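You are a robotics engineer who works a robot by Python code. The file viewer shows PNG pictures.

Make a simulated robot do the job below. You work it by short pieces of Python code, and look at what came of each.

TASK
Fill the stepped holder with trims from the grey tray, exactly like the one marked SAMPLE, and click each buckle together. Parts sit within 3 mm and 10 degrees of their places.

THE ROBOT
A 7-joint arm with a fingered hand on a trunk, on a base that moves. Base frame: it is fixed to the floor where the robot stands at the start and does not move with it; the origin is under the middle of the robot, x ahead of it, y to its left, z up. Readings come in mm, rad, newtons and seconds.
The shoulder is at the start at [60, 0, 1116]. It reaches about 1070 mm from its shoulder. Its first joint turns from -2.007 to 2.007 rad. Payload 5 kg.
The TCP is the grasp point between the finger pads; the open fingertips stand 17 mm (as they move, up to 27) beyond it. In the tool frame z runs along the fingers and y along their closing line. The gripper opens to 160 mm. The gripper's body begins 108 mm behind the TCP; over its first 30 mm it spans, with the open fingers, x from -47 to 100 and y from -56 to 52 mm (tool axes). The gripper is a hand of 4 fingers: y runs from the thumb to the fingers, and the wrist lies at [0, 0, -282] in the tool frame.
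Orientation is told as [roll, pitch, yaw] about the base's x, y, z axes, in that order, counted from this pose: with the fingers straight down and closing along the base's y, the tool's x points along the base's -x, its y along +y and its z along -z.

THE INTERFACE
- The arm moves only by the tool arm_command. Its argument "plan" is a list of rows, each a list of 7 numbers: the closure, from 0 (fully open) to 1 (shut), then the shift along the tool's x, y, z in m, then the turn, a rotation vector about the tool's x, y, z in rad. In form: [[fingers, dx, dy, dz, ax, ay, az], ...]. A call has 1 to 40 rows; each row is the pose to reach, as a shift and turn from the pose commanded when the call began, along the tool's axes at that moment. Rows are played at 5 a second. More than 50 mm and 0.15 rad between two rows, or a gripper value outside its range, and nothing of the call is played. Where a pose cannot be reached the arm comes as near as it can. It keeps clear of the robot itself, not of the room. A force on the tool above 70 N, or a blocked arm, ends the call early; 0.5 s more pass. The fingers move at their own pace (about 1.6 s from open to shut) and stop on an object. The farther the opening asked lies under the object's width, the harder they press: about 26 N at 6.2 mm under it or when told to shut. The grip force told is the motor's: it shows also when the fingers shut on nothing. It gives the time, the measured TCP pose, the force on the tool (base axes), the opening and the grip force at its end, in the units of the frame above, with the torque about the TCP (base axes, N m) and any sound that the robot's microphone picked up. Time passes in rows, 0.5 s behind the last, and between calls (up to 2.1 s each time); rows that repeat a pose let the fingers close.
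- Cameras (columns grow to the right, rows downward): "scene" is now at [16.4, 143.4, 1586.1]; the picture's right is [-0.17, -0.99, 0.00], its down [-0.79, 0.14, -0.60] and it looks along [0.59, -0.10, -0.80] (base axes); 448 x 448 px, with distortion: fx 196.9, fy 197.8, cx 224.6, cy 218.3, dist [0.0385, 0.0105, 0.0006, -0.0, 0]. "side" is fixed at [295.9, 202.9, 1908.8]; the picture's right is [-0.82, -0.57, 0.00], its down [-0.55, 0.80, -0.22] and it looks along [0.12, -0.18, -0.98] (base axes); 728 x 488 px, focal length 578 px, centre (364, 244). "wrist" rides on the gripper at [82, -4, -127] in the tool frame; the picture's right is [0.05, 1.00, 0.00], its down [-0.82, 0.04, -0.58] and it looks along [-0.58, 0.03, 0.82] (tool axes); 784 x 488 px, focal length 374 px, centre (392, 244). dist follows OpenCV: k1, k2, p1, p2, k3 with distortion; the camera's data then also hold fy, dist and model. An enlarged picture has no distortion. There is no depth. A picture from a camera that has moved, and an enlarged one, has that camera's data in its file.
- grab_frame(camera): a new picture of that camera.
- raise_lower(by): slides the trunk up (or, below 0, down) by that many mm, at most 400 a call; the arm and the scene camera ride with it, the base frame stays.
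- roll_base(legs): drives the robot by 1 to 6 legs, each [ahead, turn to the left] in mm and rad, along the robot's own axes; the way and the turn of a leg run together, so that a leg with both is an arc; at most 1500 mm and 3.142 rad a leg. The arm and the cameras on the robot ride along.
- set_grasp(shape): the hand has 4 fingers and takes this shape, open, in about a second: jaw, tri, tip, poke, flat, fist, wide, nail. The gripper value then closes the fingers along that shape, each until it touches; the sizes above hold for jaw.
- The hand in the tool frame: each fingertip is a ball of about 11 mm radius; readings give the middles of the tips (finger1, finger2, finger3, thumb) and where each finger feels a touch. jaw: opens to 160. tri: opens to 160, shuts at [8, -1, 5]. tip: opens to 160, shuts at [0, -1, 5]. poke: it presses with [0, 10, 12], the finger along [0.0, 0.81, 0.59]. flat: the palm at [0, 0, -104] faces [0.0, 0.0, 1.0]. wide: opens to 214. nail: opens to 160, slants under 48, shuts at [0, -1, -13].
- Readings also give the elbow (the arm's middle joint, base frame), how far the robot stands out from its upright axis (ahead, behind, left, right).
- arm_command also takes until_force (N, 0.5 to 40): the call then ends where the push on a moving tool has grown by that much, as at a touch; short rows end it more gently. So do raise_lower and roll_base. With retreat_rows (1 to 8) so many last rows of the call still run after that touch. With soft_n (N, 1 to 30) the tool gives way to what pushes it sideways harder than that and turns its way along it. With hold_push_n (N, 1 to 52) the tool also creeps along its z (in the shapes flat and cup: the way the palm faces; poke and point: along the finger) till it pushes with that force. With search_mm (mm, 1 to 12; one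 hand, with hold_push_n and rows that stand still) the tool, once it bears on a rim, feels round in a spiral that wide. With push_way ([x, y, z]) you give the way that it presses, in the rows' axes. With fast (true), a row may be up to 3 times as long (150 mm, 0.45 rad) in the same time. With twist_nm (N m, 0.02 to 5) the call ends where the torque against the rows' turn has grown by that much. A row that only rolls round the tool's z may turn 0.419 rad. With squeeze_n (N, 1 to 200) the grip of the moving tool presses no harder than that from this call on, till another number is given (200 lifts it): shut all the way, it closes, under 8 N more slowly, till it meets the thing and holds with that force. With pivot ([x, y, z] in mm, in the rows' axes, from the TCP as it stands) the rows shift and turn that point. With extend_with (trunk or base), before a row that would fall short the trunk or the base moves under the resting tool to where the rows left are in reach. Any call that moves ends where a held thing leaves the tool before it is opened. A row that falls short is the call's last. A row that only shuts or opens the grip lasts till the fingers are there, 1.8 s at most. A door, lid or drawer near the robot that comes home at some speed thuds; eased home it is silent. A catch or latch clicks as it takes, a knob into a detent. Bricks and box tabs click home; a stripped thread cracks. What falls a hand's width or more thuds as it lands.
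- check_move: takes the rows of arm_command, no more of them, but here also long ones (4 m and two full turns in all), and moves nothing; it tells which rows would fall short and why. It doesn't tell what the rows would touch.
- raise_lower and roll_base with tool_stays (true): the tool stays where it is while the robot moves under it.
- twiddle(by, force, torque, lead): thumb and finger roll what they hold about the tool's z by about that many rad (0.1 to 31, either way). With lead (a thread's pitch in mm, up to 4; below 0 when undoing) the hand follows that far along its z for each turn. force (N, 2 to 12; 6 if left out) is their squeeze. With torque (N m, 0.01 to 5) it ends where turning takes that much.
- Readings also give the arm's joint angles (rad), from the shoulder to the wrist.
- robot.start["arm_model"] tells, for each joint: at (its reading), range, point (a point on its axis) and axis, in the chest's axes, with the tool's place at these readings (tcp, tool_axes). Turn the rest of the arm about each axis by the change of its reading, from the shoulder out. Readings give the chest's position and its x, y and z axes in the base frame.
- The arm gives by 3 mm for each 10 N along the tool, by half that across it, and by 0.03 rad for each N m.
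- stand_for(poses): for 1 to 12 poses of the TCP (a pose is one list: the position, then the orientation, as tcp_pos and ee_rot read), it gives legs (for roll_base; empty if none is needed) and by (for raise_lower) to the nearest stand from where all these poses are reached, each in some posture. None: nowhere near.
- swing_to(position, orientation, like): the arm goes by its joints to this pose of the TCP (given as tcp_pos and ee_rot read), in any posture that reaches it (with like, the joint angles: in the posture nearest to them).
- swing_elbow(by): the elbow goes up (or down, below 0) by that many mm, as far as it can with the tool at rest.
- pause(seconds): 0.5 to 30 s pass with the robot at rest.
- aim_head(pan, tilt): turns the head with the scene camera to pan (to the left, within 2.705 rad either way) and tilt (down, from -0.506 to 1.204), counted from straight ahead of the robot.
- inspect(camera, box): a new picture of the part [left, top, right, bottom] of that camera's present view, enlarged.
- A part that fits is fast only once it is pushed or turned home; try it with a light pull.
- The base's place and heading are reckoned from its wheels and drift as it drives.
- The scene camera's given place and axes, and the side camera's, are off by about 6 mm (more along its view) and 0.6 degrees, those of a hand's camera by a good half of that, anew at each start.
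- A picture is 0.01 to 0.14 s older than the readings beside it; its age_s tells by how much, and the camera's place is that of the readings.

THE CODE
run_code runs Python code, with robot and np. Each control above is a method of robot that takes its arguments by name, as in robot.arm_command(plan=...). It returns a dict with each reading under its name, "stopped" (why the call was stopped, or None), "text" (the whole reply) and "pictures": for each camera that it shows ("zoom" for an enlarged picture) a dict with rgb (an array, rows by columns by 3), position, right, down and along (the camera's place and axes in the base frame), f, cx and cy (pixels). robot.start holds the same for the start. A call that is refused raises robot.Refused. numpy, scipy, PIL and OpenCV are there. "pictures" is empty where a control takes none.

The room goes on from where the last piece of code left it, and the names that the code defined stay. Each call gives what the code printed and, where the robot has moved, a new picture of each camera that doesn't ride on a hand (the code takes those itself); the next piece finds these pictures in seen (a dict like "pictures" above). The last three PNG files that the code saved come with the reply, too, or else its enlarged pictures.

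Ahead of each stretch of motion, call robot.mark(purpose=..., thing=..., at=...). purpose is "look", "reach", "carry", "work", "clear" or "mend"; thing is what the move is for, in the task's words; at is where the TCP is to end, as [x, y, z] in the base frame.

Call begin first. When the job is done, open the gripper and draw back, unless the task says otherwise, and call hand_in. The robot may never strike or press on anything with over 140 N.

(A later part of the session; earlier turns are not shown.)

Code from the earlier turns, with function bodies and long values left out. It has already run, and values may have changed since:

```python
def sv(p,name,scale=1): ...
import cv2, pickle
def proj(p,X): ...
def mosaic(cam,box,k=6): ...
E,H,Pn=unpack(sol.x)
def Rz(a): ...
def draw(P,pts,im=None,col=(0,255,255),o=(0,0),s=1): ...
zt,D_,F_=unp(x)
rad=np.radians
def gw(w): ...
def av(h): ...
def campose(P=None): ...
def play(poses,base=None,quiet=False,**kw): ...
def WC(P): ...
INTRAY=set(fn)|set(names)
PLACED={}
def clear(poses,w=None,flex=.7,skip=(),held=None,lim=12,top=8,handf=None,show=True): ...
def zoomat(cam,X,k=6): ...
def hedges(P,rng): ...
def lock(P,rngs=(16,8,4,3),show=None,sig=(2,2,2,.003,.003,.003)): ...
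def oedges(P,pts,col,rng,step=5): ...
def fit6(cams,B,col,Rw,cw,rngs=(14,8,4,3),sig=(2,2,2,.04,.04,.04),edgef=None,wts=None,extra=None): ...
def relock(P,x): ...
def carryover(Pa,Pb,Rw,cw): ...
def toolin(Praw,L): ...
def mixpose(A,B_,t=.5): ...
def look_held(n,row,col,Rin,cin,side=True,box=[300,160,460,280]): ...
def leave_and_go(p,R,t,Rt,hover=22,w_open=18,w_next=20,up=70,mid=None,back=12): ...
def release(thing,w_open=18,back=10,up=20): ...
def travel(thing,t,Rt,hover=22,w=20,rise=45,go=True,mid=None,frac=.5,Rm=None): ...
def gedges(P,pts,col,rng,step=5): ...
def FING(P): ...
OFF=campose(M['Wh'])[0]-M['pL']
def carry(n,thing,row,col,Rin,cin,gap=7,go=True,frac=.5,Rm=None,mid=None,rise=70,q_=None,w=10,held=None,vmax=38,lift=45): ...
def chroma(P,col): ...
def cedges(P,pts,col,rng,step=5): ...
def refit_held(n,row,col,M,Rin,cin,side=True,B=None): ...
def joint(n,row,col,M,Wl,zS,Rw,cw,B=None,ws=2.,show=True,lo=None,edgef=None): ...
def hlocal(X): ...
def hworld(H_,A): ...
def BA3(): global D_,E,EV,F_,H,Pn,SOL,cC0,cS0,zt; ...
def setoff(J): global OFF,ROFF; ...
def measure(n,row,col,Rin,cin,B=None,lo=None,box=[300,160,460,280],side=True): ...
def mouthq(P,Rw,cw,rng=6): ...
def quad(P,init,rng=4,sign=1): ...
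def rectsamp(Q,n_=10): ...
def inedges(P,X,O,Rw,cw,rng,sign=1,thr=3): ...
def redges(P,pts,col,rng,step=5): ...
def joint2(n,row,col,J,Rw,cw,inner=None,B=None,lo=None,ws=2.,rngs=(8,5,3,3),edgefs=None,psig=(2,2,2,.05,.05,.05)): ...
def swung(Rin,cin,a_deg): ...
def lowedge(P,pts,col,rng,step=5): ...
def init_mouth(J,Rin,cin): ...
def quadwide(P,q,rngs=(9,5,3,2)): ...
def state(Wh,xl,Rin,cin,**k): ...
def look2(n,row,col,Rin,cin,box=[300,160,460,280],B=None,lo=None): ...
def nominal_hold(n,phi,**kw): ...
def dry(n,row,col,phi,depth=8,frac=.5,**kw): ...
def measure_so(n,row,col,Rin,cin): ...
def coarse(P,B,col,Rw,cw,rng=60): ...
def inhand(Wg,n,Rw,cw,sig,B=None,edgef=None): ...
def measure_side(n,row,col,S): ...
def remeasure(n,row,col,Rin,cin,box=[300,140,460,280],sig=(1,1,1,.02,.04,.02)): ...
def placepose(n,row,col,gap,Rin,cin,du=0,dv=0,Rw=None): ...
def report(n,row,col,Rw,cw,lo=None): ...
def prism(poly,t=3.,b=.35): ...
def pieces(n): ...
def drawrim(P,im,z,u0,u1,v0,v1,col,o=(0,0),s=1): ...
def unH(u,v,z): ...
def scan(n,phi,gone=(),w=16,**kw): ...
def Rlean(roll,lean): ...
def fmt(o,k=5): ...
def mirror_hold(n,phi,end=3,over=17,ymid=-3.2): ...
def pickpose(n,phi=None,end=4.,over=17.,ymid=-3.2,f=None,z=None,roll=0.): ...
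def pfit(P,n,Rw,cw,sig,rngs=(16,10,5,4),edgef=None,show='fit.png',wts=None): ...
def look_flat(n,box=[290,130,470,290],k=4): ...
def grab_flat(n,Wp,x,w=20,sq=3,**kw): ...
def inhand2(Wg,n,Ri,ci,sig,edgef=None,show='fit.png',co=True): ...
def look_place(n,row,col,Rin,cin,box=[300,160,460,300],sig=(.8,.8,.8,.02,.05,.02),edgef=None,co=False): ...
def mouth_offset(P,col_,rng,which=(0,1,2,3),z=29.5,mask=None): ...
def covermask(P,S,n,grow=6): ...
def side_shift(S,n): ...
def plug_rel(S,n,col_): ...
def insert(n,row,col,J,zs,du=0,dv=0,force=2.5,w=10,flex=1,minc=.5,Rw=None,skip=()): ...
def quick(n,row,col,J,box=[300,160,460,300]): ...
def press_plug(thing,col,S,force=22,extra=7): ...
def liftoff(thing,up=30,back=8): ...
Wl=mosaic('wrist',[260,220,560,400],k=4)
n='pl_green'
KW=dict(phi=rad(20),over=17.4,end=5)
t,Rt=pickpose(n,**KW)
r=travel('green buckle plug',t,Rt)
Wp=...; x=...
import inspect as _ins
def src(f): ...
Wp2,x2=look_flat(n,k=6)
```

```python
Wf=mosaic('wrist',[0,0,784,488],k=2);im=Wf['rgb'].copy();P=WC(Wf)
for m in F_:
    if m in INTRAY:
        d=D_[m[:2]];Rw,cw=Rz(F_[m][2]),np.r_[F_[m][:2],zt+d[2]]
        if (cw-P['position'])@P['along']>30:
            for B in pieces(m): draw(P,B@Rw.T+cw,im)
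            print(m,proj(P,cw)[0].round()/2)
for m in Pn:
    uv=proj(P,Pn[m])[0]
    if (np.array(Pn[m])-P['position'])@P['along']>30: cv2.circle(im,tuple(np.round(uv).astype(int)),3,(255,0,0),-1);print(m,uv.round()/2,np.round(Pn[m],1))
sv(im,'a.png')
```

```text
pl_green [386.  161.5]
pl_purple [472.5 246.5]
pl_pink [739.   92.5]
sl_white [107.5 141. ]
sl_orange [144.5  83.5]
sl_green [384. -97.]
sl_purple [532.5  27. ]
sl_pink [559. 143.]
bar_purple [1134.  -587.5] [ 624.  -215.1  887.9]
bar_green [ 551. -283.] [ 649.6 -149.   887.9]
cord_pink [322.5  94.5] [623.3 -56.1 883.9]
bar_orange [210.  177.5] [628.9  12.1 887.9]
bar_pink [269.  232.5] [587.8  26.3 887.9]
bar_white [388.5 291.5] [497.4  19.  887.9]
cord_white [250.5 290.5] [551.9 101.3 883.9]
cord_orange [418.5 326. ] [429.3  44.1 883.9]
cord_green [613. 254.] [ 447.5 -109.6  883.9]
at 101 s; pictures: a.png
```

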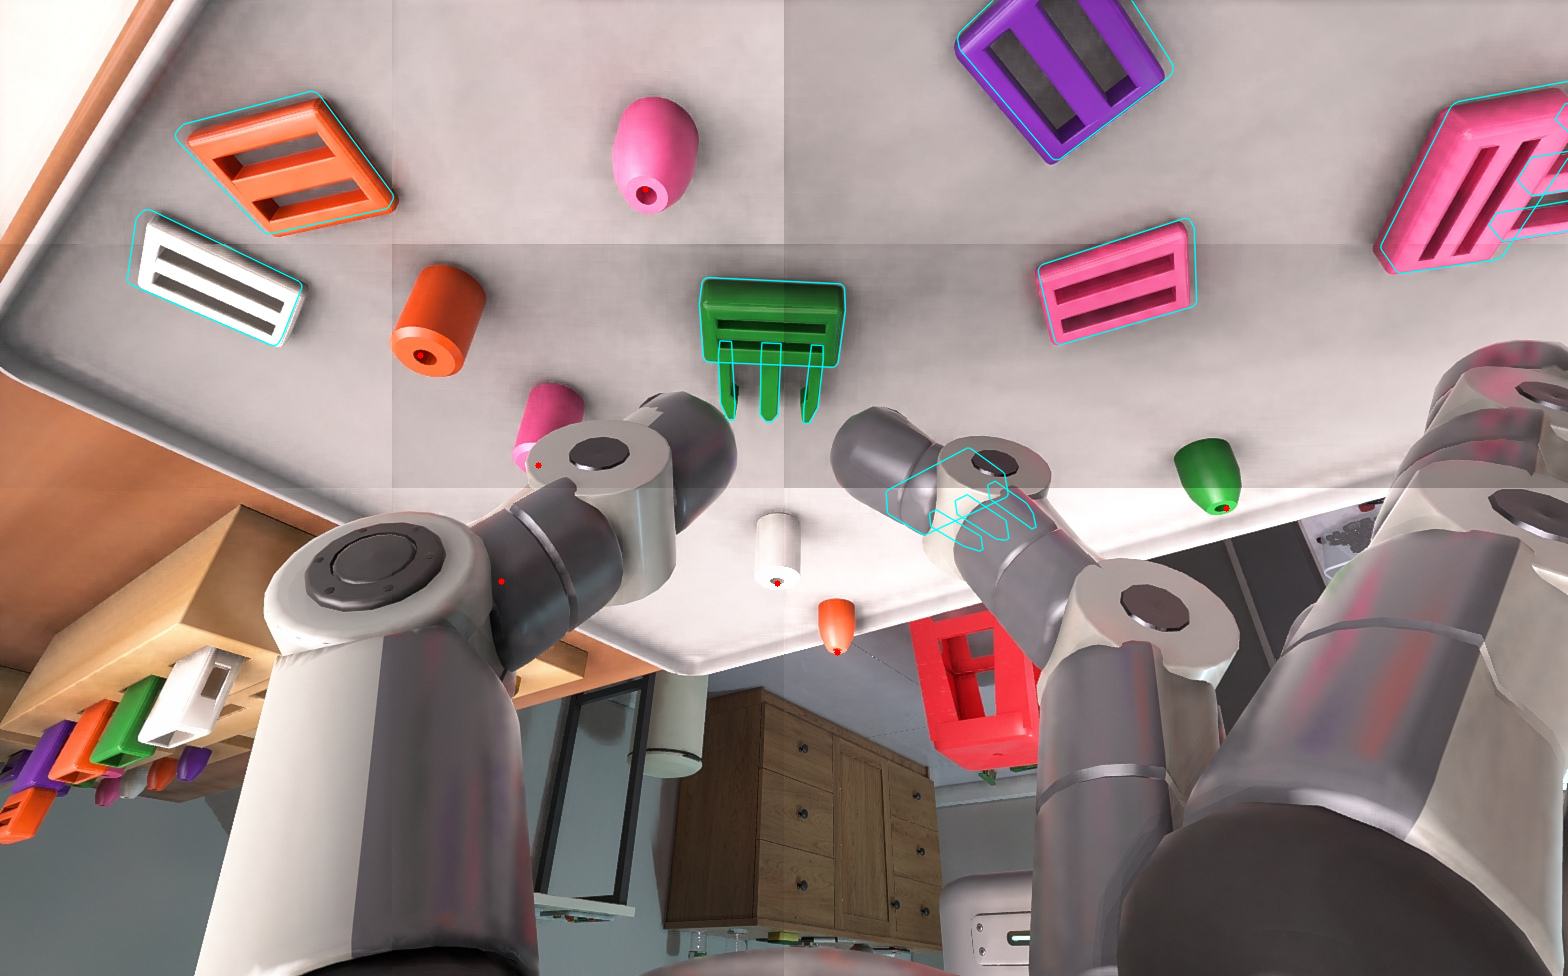

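```python
Rin,cin,Wg,ok=grab_flat(n,Wp2,x2,**KW)
```

```text
time_s: 103.0 | tcp_pos: [576.4, -46.5, 890.2] | ee_rot: [0.004, -0.356, 2.403] | wrist_force: [-0.6, 0.0, 1.8] | mean force: [0.32, -0.01, 2.07] | ft_torque: [0.03, -0.03, -0.05] | width: 8.8 | grip_force: 2.8 | fingertips: [[30.2, 123.9, -14.9], [-1.4, 17.6, 6.8], [-29.6, 125.4, -15.3], [0.0, -16.0, 4.2]] | touch: [-, [2.1, 15.9, 18.0], -, [3.3, -18.0, 18.3]] | joint angles: [0.967, 1.234, 1.328, 1.597, 2.789, -1.74, 0.188] | joints allow a turn about the tool's z of: [2.967, -4.014]
   rows 7 miss [2.54 1.37 0.68] [ 0.11  0.44 -0.08] stopped None
  coarse [22  8] pfit n [146, 43, 21] med 0.26 shift [-0.6   0.08 -0.78] [-0.04 -0.02  0.36]
  in hand off plan (a,w,n) [-0.88 -1.63 -0.32] [-0.04 -0.02  0.36]
  held
at 103 s; pictures: scene, side, g.png
```

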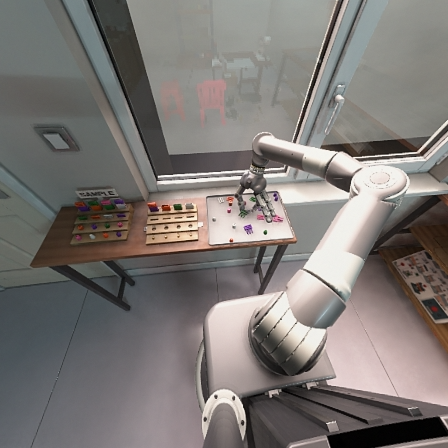

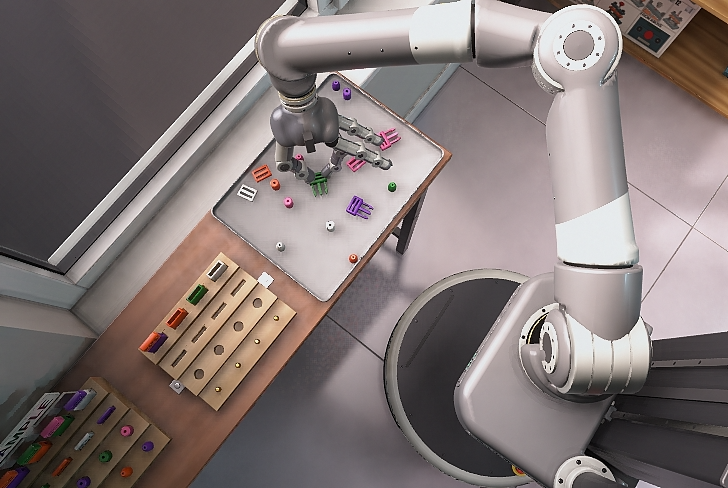

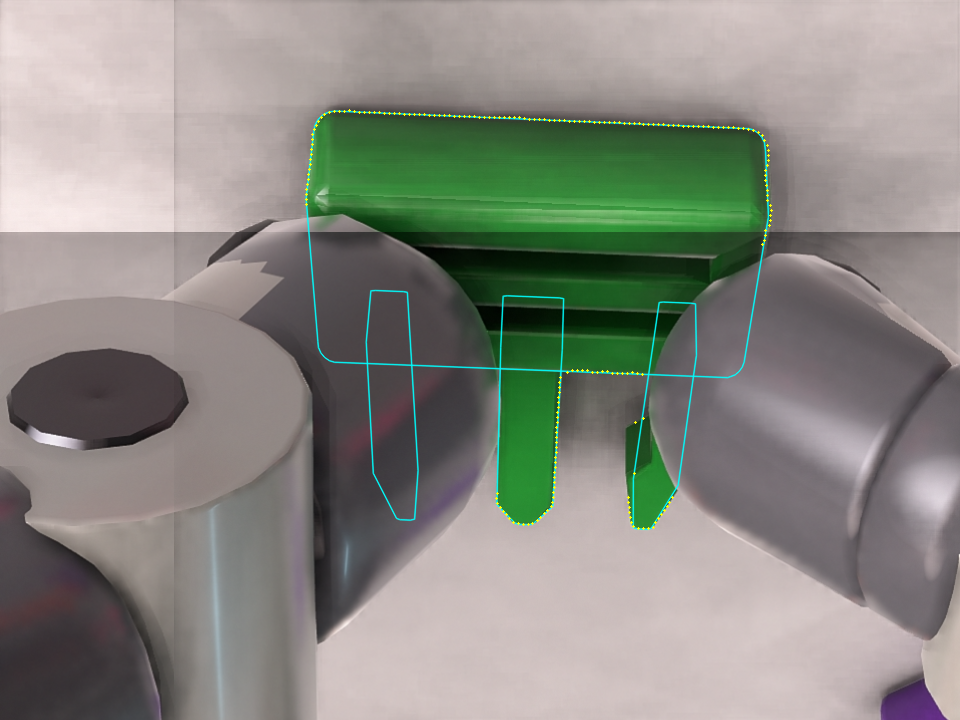

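```python
thing='green buckle plug';row,col=1,1
r_=carry(n,thing,row,col,Rin,cin,gap=7)
if r_:
    J=look_place(n,row,col,Rin,cin);plug_rel(J,n,col)
```

```text
clear: > 12
   18 every row is in reach
time_s: 107.0 | tcp_pos: [588.6, 308.4, 981.5] | ee_rot: [-0.018, 1.226, 3.065] | wrist_force: [-1.3, -0.5, -0.2] | ft_torque: [0.0, -0.01, 0.0] | width: 8.1 | grip_force: 3.5 | fingertips: [[29.4, 113.6, -5.7], [0.3, 16.0, 6.5], [-30.1, 109.5, -4.5], [0.5, -17.4, 5.5]] | touch: [-, [-0.4, 13.9, 19.1], -, [1.4, -19.8, 18.6]] | joint angles: [-0.047, 0.846, 0.965, 2.217, 1.468, -1.843, 1.466] | joints allow a turn about the tool's z of: [1.571, -4.363]
   rows 18 miss [-1.36 -0.76  0.49] [-0.03 -0.27  0.09] stopped None
lock n 127 med 0.48 [2.83 1.98 1.7 ] [0. 0. 0.]
pfit n [131, 48, 21] med 0.3 shift [0.75 1.29 0.46] [-0.34  0.5  -0.15]
foot off slot (u,v,z) [-1.79  1.06  5.79] tilt about u,v,z [0.25 0.16 0.03]
mouth wrist {'back': (-1.45, 84, 9), 'front': (-0.55, 4, 24), 'right': (-0.9, 193, 2)} 
mouth side {'front': (-0.5, 60, 10)} 
plug side shift [0.35 1.08]
at 107 s; pictures: scene, side, lock.png, fit.png, side.png
```

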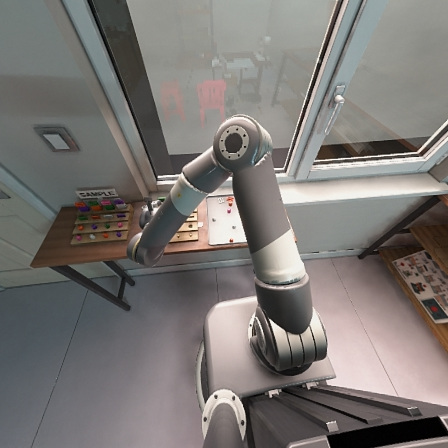

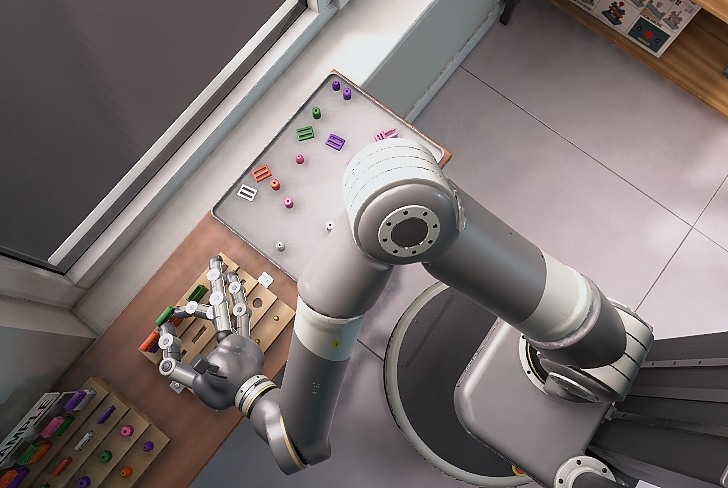

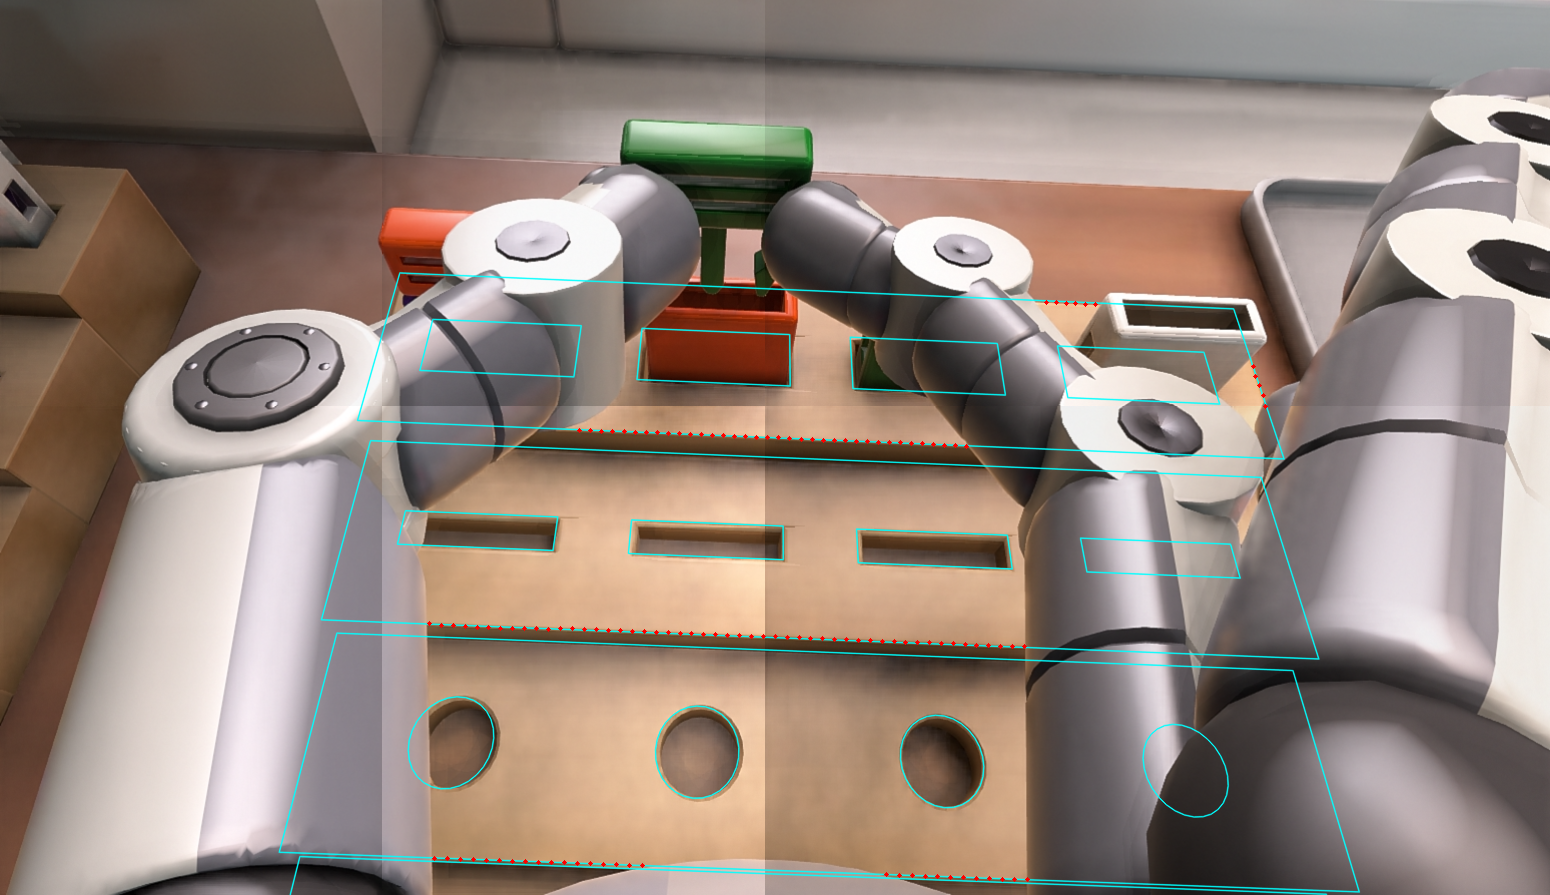

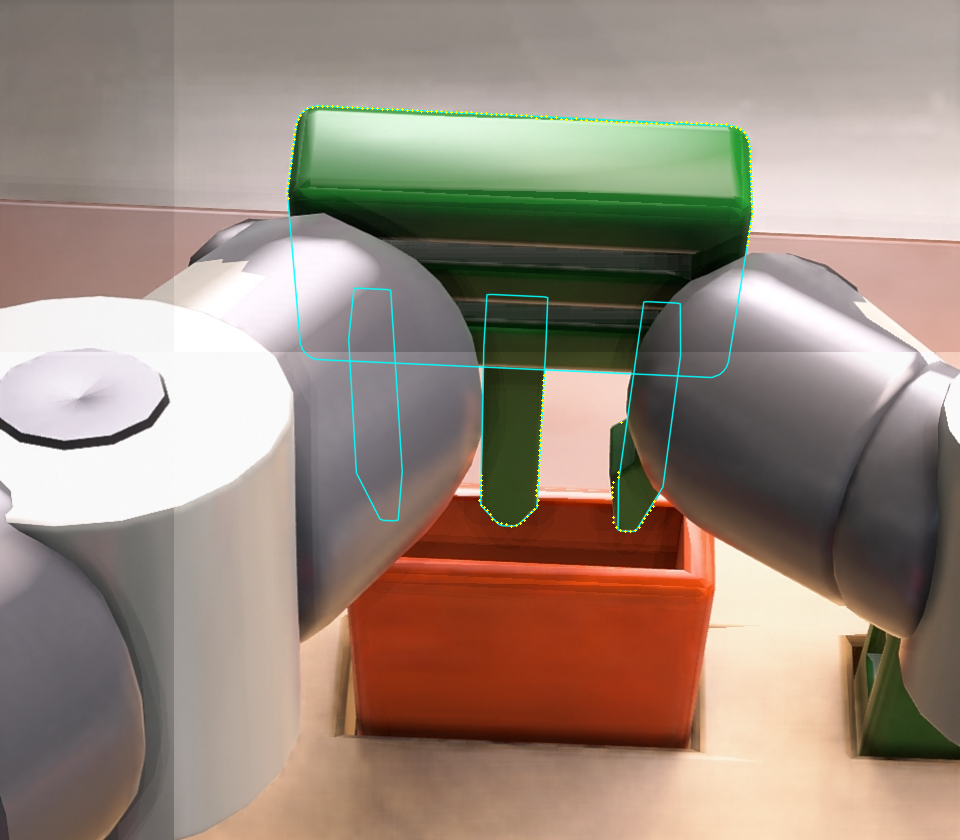

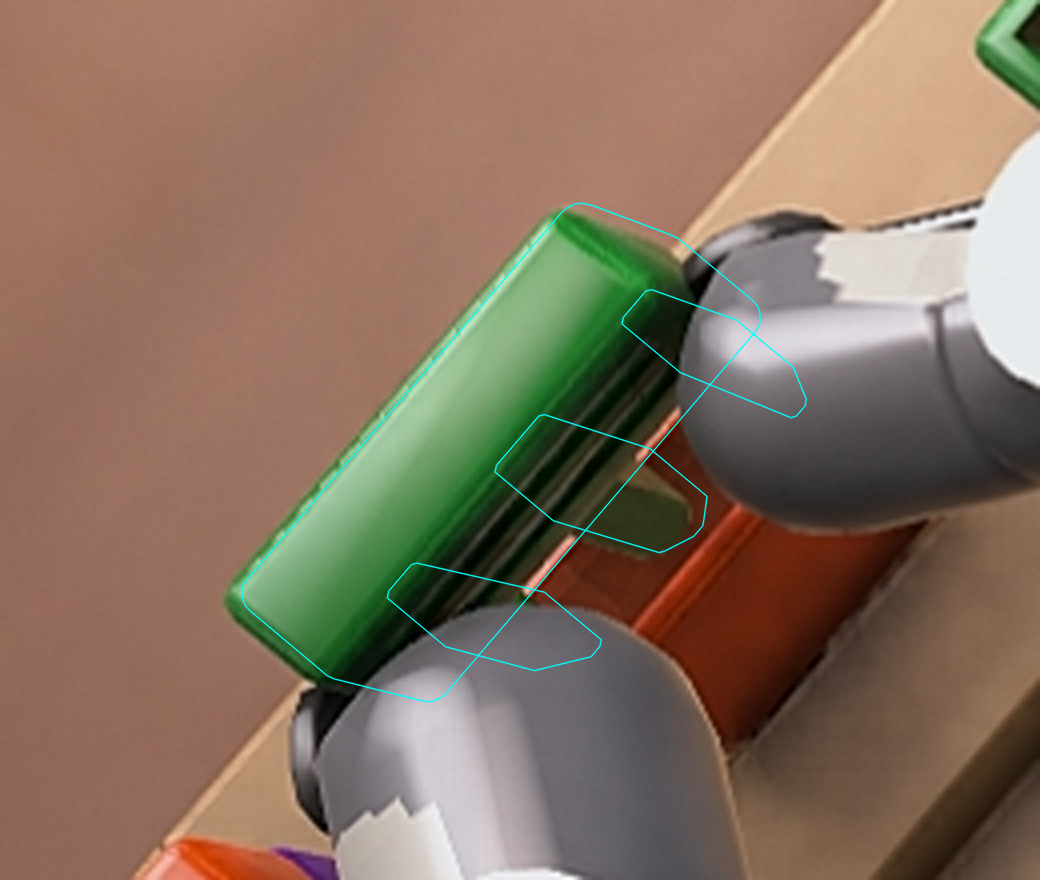

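```python
robot.mark(purpose='carry',thing=thing,at=list(map(float,J['pL']+OFF-[0,0,27])))
r_=insert(n,row,col,J,[4,2.5,1.5],du=-.5,dv=.25,skip=('so_orange',))
M=quick(n,row,col,J);plug_rel(dict(M,zS=zoomat('side',M['cw'])),n,col)
```

```text
clear: > 12
time_s: 108.1 | tcp_pos: [592.0, 307.0, 976.5] | ee_rot: [0.007, 1.224, 3.089] | wrist_force: [-0.6, 0.2, 0.0] | ft_torque: [0.01, 0.01, 0.01] | width: 8.1 | grip_force: 2.7 | fingertips: [[29.4, 113.6, -5.7], [0.3, 16.0, 6.5], [-30.1, 109.5, -4.5], [0.5, -17.4, 5.5]] | touch: [-, [0.0, 14.1, 18.5], -, [1.9, -19.9, 19.3]] | joint angles: [-0.049, 0.853, 0.956, 2.213, 1.461, -1.841, 1.461] | joints allow a turn about the tool's z of: [1.571, -4.363]
   rows 3 miss [3.76 2.27 1.35] [-0.32  0.37 -0.23] stopped None
lock n 107 med 0.26 [1.87 0.9  0.91] [ 0.  0. -0.]
foot off slot (u,v,z) [-0.   -0.53  1.83] tilt about u,v,z [-0.33  0.32 -0.08]
mouth wrist {'back': (-1.35, 204, 6), 'front': (-1.45, 48, 20), 'right': (-0.8, 125, 2)} 
mouth side {'front': (-0.5, 39, 11)} 
plug side shift [0.34 0.26]
at 108 s; pictures: scene, side, a.png
```

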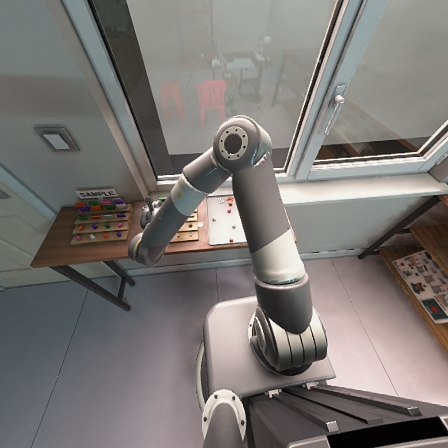

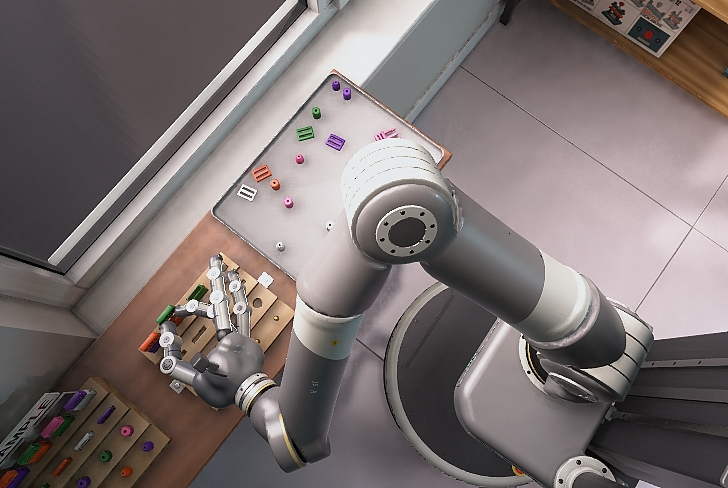

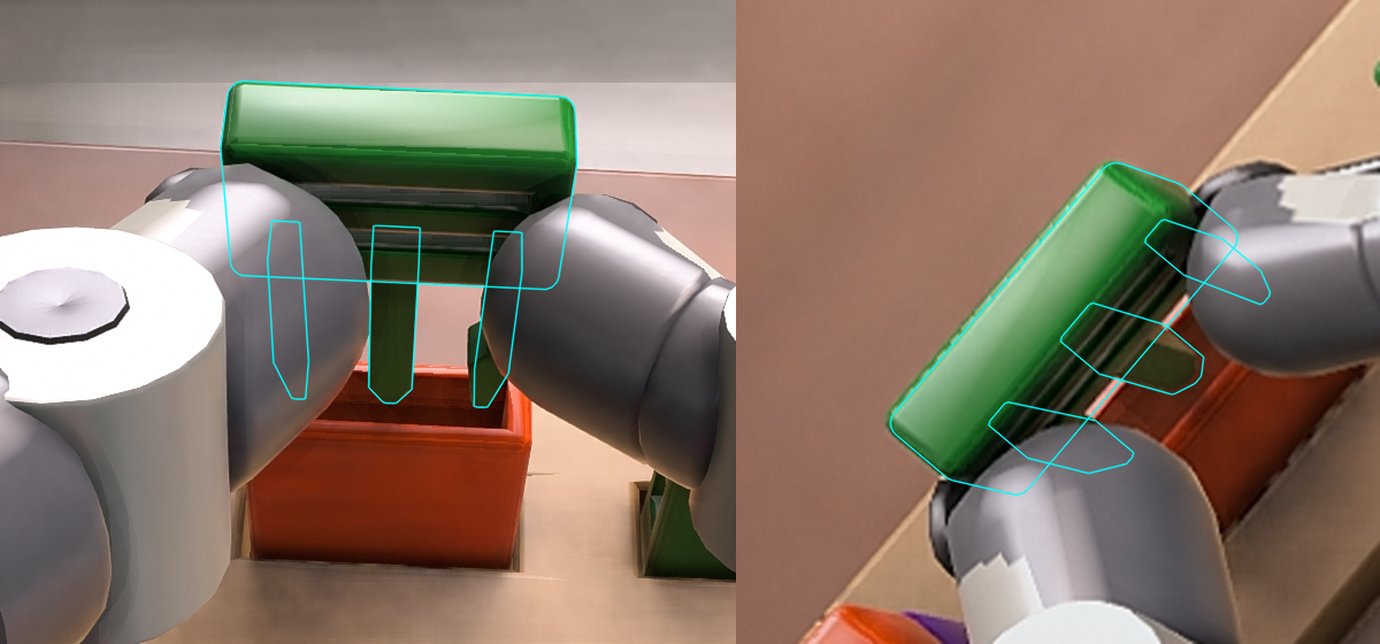

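```python
r_=insert(n,row,col,M,[.3,-1.5,-3.5],du=-.3,dv=-.6,skip=('so_orange',))
M=quick(n,row,col,J)
```

```text
clear: > 12
time_s: 109.0 | tcp_pos: [588.8, 307.0, 971.6] | ee_rot: [-0.016, 1.233, 3.071] | wrist_force: [0.9, 0.6, -0.1] | ft_torque: [0.01, 0.0, 0.0] | width: 8.1 | grip_force: 3.1 | fingertips: [[29.4, 113.6, -5.7], [0.3, 16.0, 6.5], [-30.1, 109.5, -4.5], [0.5, -17.4, 5.5]] | touch: [-, [0.1, 13.4, 19.4], -, [1.9, -20.0, 18.7]] | joint angles: [-0.063, 0.864, 0.937, 2.215, 1.452, -1.859, 1.494] | joints allow a turn about the tool's z of: [1.571, -4.538]
   rows 3 miss [0.41 3.14 1.45] [ 0.09 -0.17 -0.02] stopped None
lock n 106 med 0.62 [ 1.68  1.19 -0.52] [ 0.  0. -0.]
foot off slot (u,v,z) [-0.25 -0.03 -2.76] tilt about u,v,z [ 0.16 -0.24 -0.13]
at 109 s; pictures: scene, side, a.png
```

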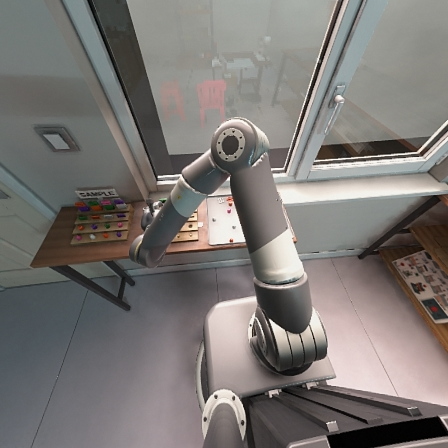

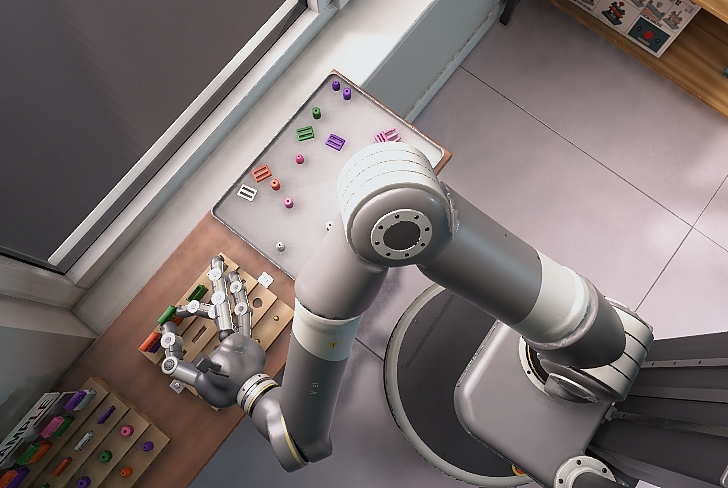

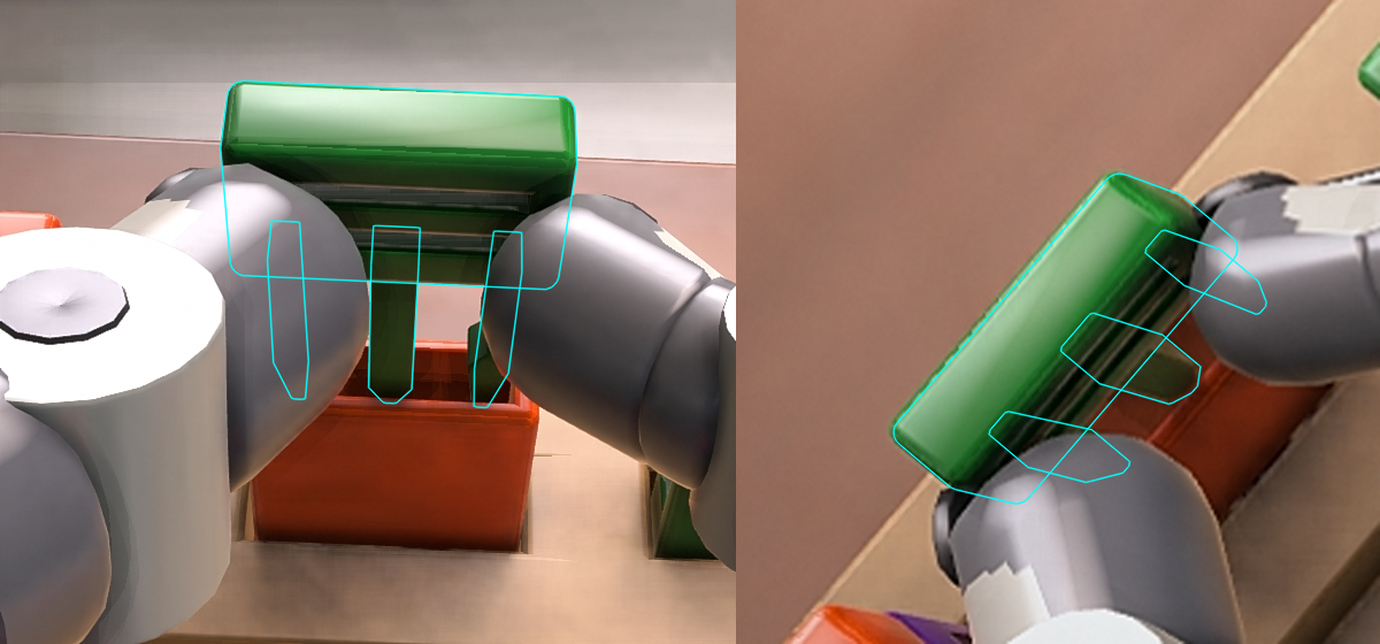

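```python
r_=insert(n,row,col,M,[-5,-8,-12,-16,-19,-20.8],du=-.25,dv=-.35,skip=('so_orange',))
M=quick(n,row,col,J);setoff(M)
```

```text
clear: thumb/pl_orange 11.6@3, idle-/step1 11.7@5
time_s: 110.5 | tcp_pos: [590.5, 306.8, 954.2] | ee_rot: [-0.013, 1.234, 3.071] | wrist_force: [-0.5, -1.0, -0.1] | ft_torque: [-0.01, 0.02, 0.02] | width: 8.1 | grip_force: 3.1 | fingertips: [[29.4, 113.6, -5.7], [0.3, 16.0, 6.5], [-30.1, 109.5, -4.5], [0.5, -17.4, 5.5]] | touch: [-, [0.4, 13.3, 18.7], -, [2.6, -19.6, 18.5]] | joint angles: [-0.087, 0.899, 0.897, 2.208, 1.433, -1.874, 1.531] | joints allow a turn about the tool's z of: [1.571, -4.538]
   rows 6 miss [2.04 2.69 1.35] [ 0.03 -0.22 -0.18] stopped None
lock n 96 med 0.74 [ 2.7   1.59 -1.08] [ 0.  0. -0.]
foot off slot (u,v,z) [  0.09  -0.71 -21.3 ] tilt about u,v,z [ 0.11 -0.21 -0.17]
OFF [ 2.02  2.62 -0.05] [ 0.  0. -0.]
at 111 s; pictures: scene, side, a.png
```

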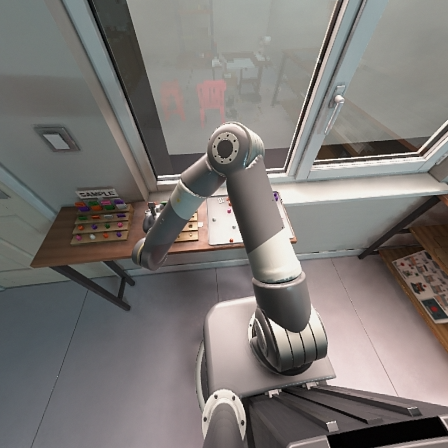

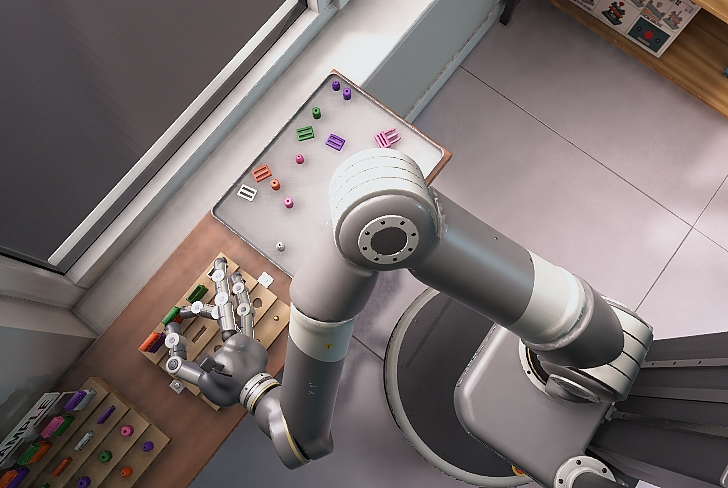

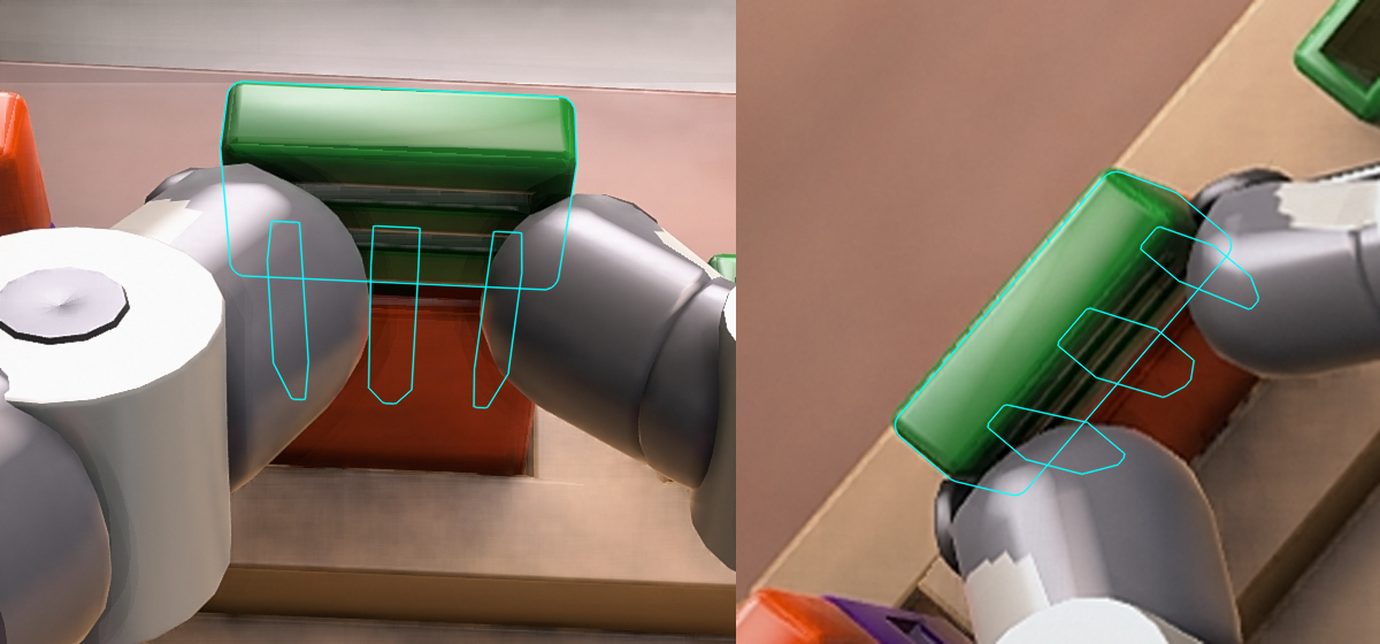

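```python
r_=press_plug(thing,col,M);print([l for l in r_['text'].split('\n') if 'sound' in l.lower() or 'heard' in l.lower()], {k:r_[k] for k in r_ if 'sound' in k or 'hear' in k})
Wh=mosaic('wrist',[300,160,460,320],k=4);sv(Wh['rgb'],'a.png')
```

```text
rows 6 miss [ 2.2   3.38 -0.09] [-0.02 -0.01  0.09] stopped None
time_s: 114.7 | tcp_pos: [597.6, 308.0, 967.6] | ee_rot: [-0.03, 1.241, 3.062] | wrist_force: [-1.2, 0.1, 14.3] | ft_torque: [0.19, -0.23, -0.01] | width: 0.2 | grip_force: 2.7 | fingertips: [[30.4, 114.7, -5.4], [0.5, 8.6, 5.9], [-29.0, 110.2, -3.9], [-0.7, -11.0, 4.1]] | touch: [-, -, -, [-6.2, -9.7, 16.0]] | joint angles: [-0.061, 0.883, 0.927, 2.196, 1.422, -1.855, 1.489] | joints allow a turn about the tool's z of: [1.571, -4.538] | heard: snap
   rows 8 miss [1.9  3.78 6.01] [ 0.23 -0.43  0.39] stopped None
['heard: snap'] {'heard': 'snap'}
at 115 s; pictures: scene, side, a.png
```

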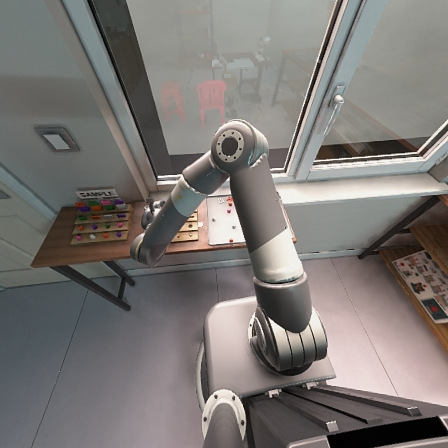

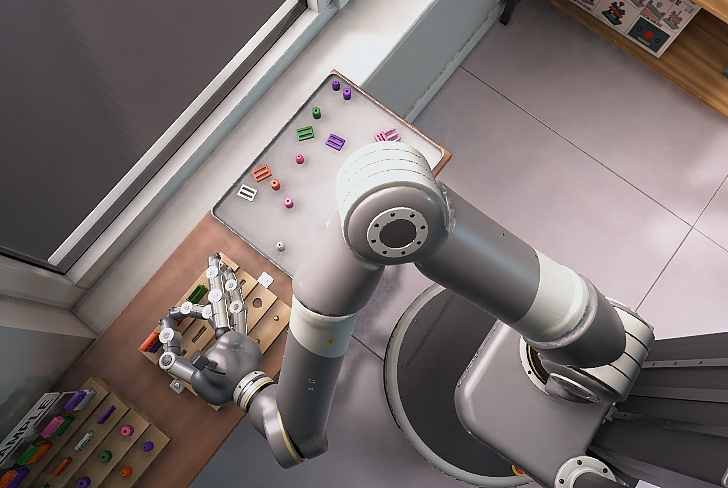

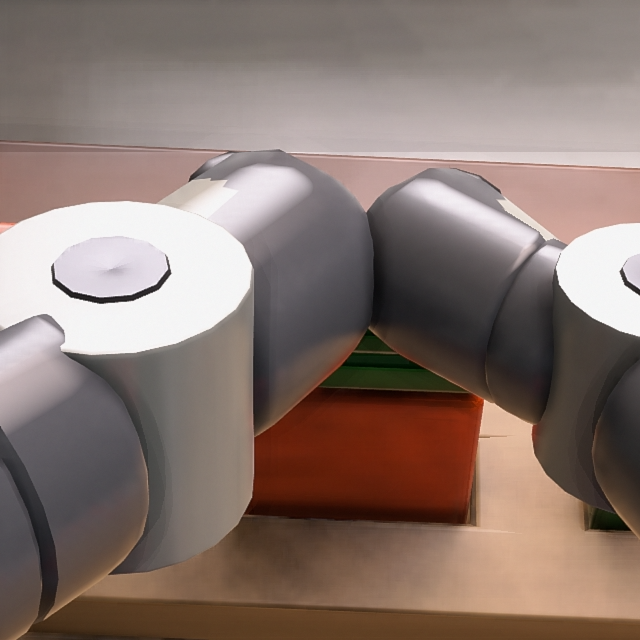

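```python
PLACED[n]=(1,1);liftoff(thing)
Wh=mosaic('wrist',[200,160,520,400],k=3);sv(Wh['rgb'],'a.png')
for ph,ro,en in[(18,0,4),(18,2,4),(20,2,4),(16,2,4)]:
    dry('pl_pink',1,2,rad(ph),depth=21,over=17.4,end=en,roll=ro)
dry('pl_purple',1,3,rad(20),depth=21,over=17.4,end=5)
```

```text
rows 3 miss [ 0.93 -2.1  -8.63] [-0.42  0.92 -0.05] stopped None
pl_pink 18 every row is in reach
  clear: idle+/bar_purple 1.1@0, nails/trayfloor 6.9@0, idle+/trayfloor 10.3@0, thumb/trayfloor 10.7@0
  clear: nails/so_green 3.3@0, thumb/so_green 6.8@0, finger/so_green 7.3@0, thumb/pl_green 11.3@0
pl_pink 18 every row is in reach
  clear: idle+/bar_purple 1.4@0, nails/trayfloor 6.4@0, thumb/trayfloor 10.0@0, nails/table 10.2@0
  clear: nails/so_green 3.4@0, thumb/so_green 6.5@0, finger/so_green 7.7@0, thumb/pl_green 10.6@0
pl_pink 20 every row is in reach
  clear: idle+/bar_purple 1.0@0, nails/trayfloor 6.4@0, thumb/trayfloor 10.0@0, nails/table 10.2@0
  clear: nails/so_green 3.0@0, thumb/so_green 6.4@0, finger/so_green 7.6@0, thumb/pl_green 10.6@0
pl_pink 16 every row is in reach
  clear: idle+/bar_purple 1.8@0, nails/trayfloor 6.4@0, thumb/trayfloor 10.0@0, nails/table 10.3@0
  clear: nails/so_green 3.8@0, thumb/so_green 6.6@0, finger/so_green 7.8@0, thumb/pl_green 10.6@0
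pl_purple 20 every row is in reach
  clear: nails/trayfloor 6.9@0, idle+/trayfloor 9.3@0, nails/table 10.7@0, thumb/trayfloor 10.7@0
  clear: nails/so_white 2.1@0, thumb/so_white 6.0@0, finger/so_white 6.4@0
at 116 s; pictures: scene, side, a.png
```

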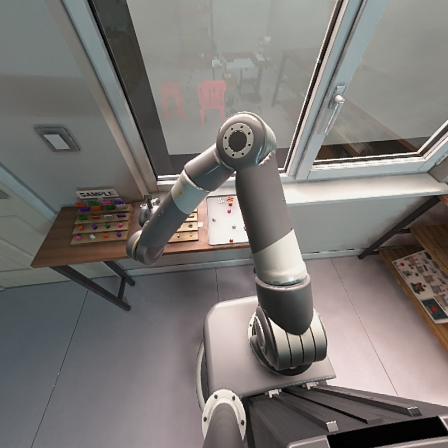

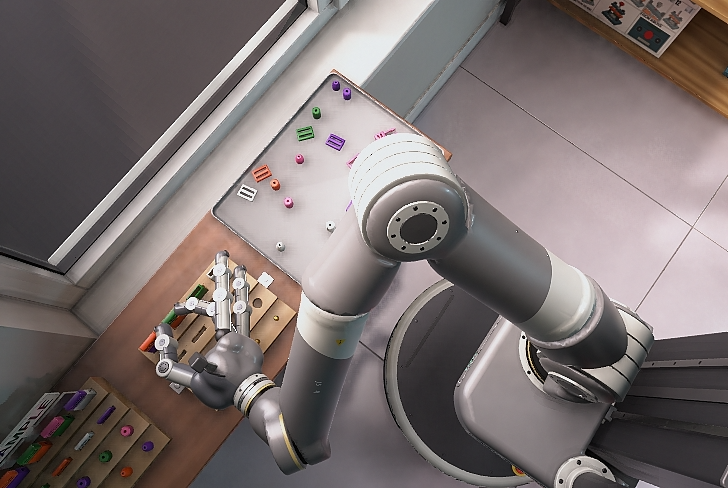

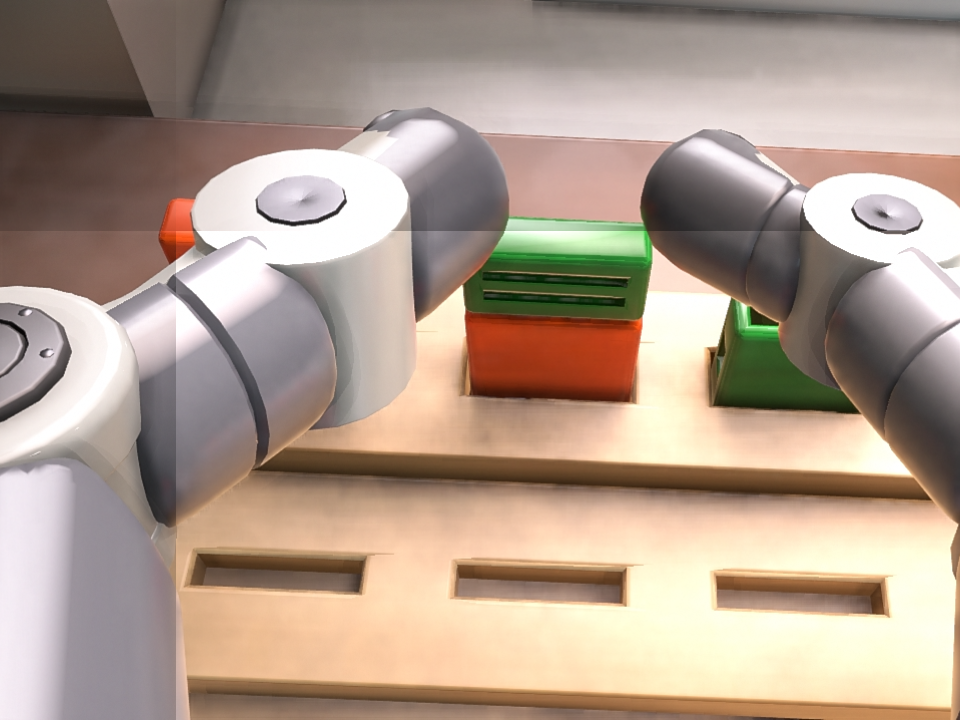

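```python
for ph in (12,15,18,22,26):
  for en,ro in((3,0),(3,3),(4,3),(5,3)):
    t,Rt=pickpose('pl_pink',phi=rad(ph),over=17.4,end=en,roll=ro);out=[]
    for fl in(0,.5,1):
        o=clear([(t,Rt,1)],w=20,flex=fl,skip=('pl_pink',),show=False);o=[a for a in o if a[0][0][:4]=='idle'];out.append('%s %.1f'%(o[0][0],o[0][1][0]) if o else '-')
    print(ph,en,ro,out)
print(Pn['bar_purple'],Pn['cord_purple'],t+Rt@[30,124,-14],t+Rt@[30,110,-4])
```

```text
12 3 0 ["(np.str_('idle+'), 'cord_purple') 9.1", "(np.str_('idle+'), 'bar_purple') 5.8", "(np.str_('idle+'), 'bar_purple') 2.6"]
12 3 3 ['-', "(np.str_('idle+'), 'bar_purple') 8.8", "(np.str_('idle+'), 'bar_purple') 4.5"]
12 4 3 ['-', "(np.str_('idle+'), 'bar_purple') 8.0", "(np.str_('idle+'), 'bar_purple') 3.6"]
12 5 3 ['-', "(np.str_('idle+'), 'bar_purple') 7.3", "(np.str_('idle+'), 'bar_purple') 2.8"]
15 3 0 ["(np.str_('idle+'), 'cord_purple') 8.0", "(np.str_('idle+'), 'bar_purple') 5.4", "(np.str_('idle+'), 'bar_purple') 2.4"]
15 3 3 ['-', "(np.str_('idle+'), 'bar_purple') 7.9", "(np.str_('idle+'), 'bar_purple') 3.6"]
15 4 3 ['-', "(np.str_('idle+'), 'bar_purple') 7.1", "(np.str_('idle+'), 'bar_purple') 2.7"]
15 5 3 ['-', "(np.str_('idle+'), 'bar_purple') 6.3", "(np.str_('idle+'), 'bar_purple') 1.8"]
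18 3 0 ["(np.str_('idle+'), 'cord_purple') 7.0", "(np.str_('idle+'), 'bar_purple') 5.0", "(np.str_('idle+'), 'bar_purple') 2.1"]
18 3 3 ['-', "(np.str_('idle+'), 'bar_purple') 7.0", "(np.str_('idle+'), 'bar_purple') 2.9"]
18 4 3 ["(np.str_('idle+'), 'bar_purple') 11.9", "(np.str_('idle+'), 'bar_purple') 6.2", "(np.str_('idle+'), 'bar_purple') 1.9"]
18 5 3 ["(np.str_('idle+'), 'bar_purple') 11.2", "(np.str_('idle+'), 'bar_purple') 5.4", "(np.str_('idle+'), 'bar_purple') 1.0"]
22 3 0 ["(np.str_('idle+'), 'cord_purple') 5.7", "(np.str_('idle+'), 'bar_purple') 4.6", "(np.str_('idle+'), 'bar_purple') 1.7"]
22 3 3 ["(np.str_('idle+'), 'cord_purple') 10.8", "(np.str_('idle+'), 'bar_purple') 5.9", "(np.str_('idle+'), 'bar_purple') 1.9"]
22 4 3 ["(np.str_('idle+'), 'cord_purple') 10.4", "(np.str_('idle+'), 'bar_purple') 5.0", "(np.str_('idle+'), 'bar_purple') 0.9"]
22 5 3 ["(np.str_('idle+'), 'cord_purple') 9.9", "(np.str_('idle+'), 'bar_purple') 4.2", "(np.str_('idle+'), 'bar_purple') -0.1"]
26 3 0 ["(np.str_('idle+'), 'cord_purple') 4.6", "(np.str_('idle+'), 'bar_purple') 4.3", "(np.str_('idle+'), 'bar_purple') 1.1"]
26 3 3 ["(np.str_('idle+'), 'cord_purple') 9.1", "(np.str_('idle+'), 'bar_purple') 4.9", "(np.str_('idle+'), 'bar_purple') 1.1"]
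26 4 3 ["(np.str_('idle+'), 'cord_purple') 8.7", "(np.str_('idle+'), 'bar_purple') 4.0", "(np.str_('idle+'), 'bar_purple') 0.1"]
26 5 3 ["(np.str_('idle+'), 'cord_purple') 8.2", "(np.str_('idle+'), 'bar_purple') 3.1", "(np.str_('idle+'), 'bar_purple') -0.9"]
[ 624.023 -215.066  887.921] [ 653.62  -219.759  883.9  ] [ 644.264 -199.832  897.908] [ 630.236 -197.605  888.2  ]
at 116 s; pictures: none, as the robot has not moved
```

```python
n='pl_pink';thing='pink buckle plug';row,col=1,2;KW=dict(phi=rad(18),over=17.4,end=4,roll=2)
t,Rt=pickpose(n,**KW)
r_=travel(thing,t,Rt)
if r_: Wp,x=look_flat(n,k=6)
```

```text
clear: > 12
   17 every row is in reach
time_s: 119.8 | tcp_pos: [521.2, -171.3, 913.7] | ee_rot: [0.037, -0.314, -2.059] | wrist_force: [-1.1, 0.4, -0.5] | ft_torque: [0.02, 0.01, 0.0] | width: 19.6 | grip_force: 0.1 | fingertips: [[30.5, 124.3, -14.8], [0.3, 19.8, 5.3], [-29.2, 124.0, -13.8], [0.3, -22.4, 4.1]] | joint angles: [1.124, 0.974, 1.306, 1.946, 2.424, -1.703, -1.464] | joints allow a turn about the tool's z of: [5.061, -2.269]
   rows 17 miss [ 1.57  1.07 -0.24] [-0.01 -0.01 -0.32] stopped None
pfit n [215, 26, 14, 10] med 0.29 shift [-0.28  0.11 -0.57] [ 0.01 -0.01 -0.04]
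  from map [-2.22 -1.28] -0.04 z -0.57
at 120 s; pictures: scene, side, a.png
```

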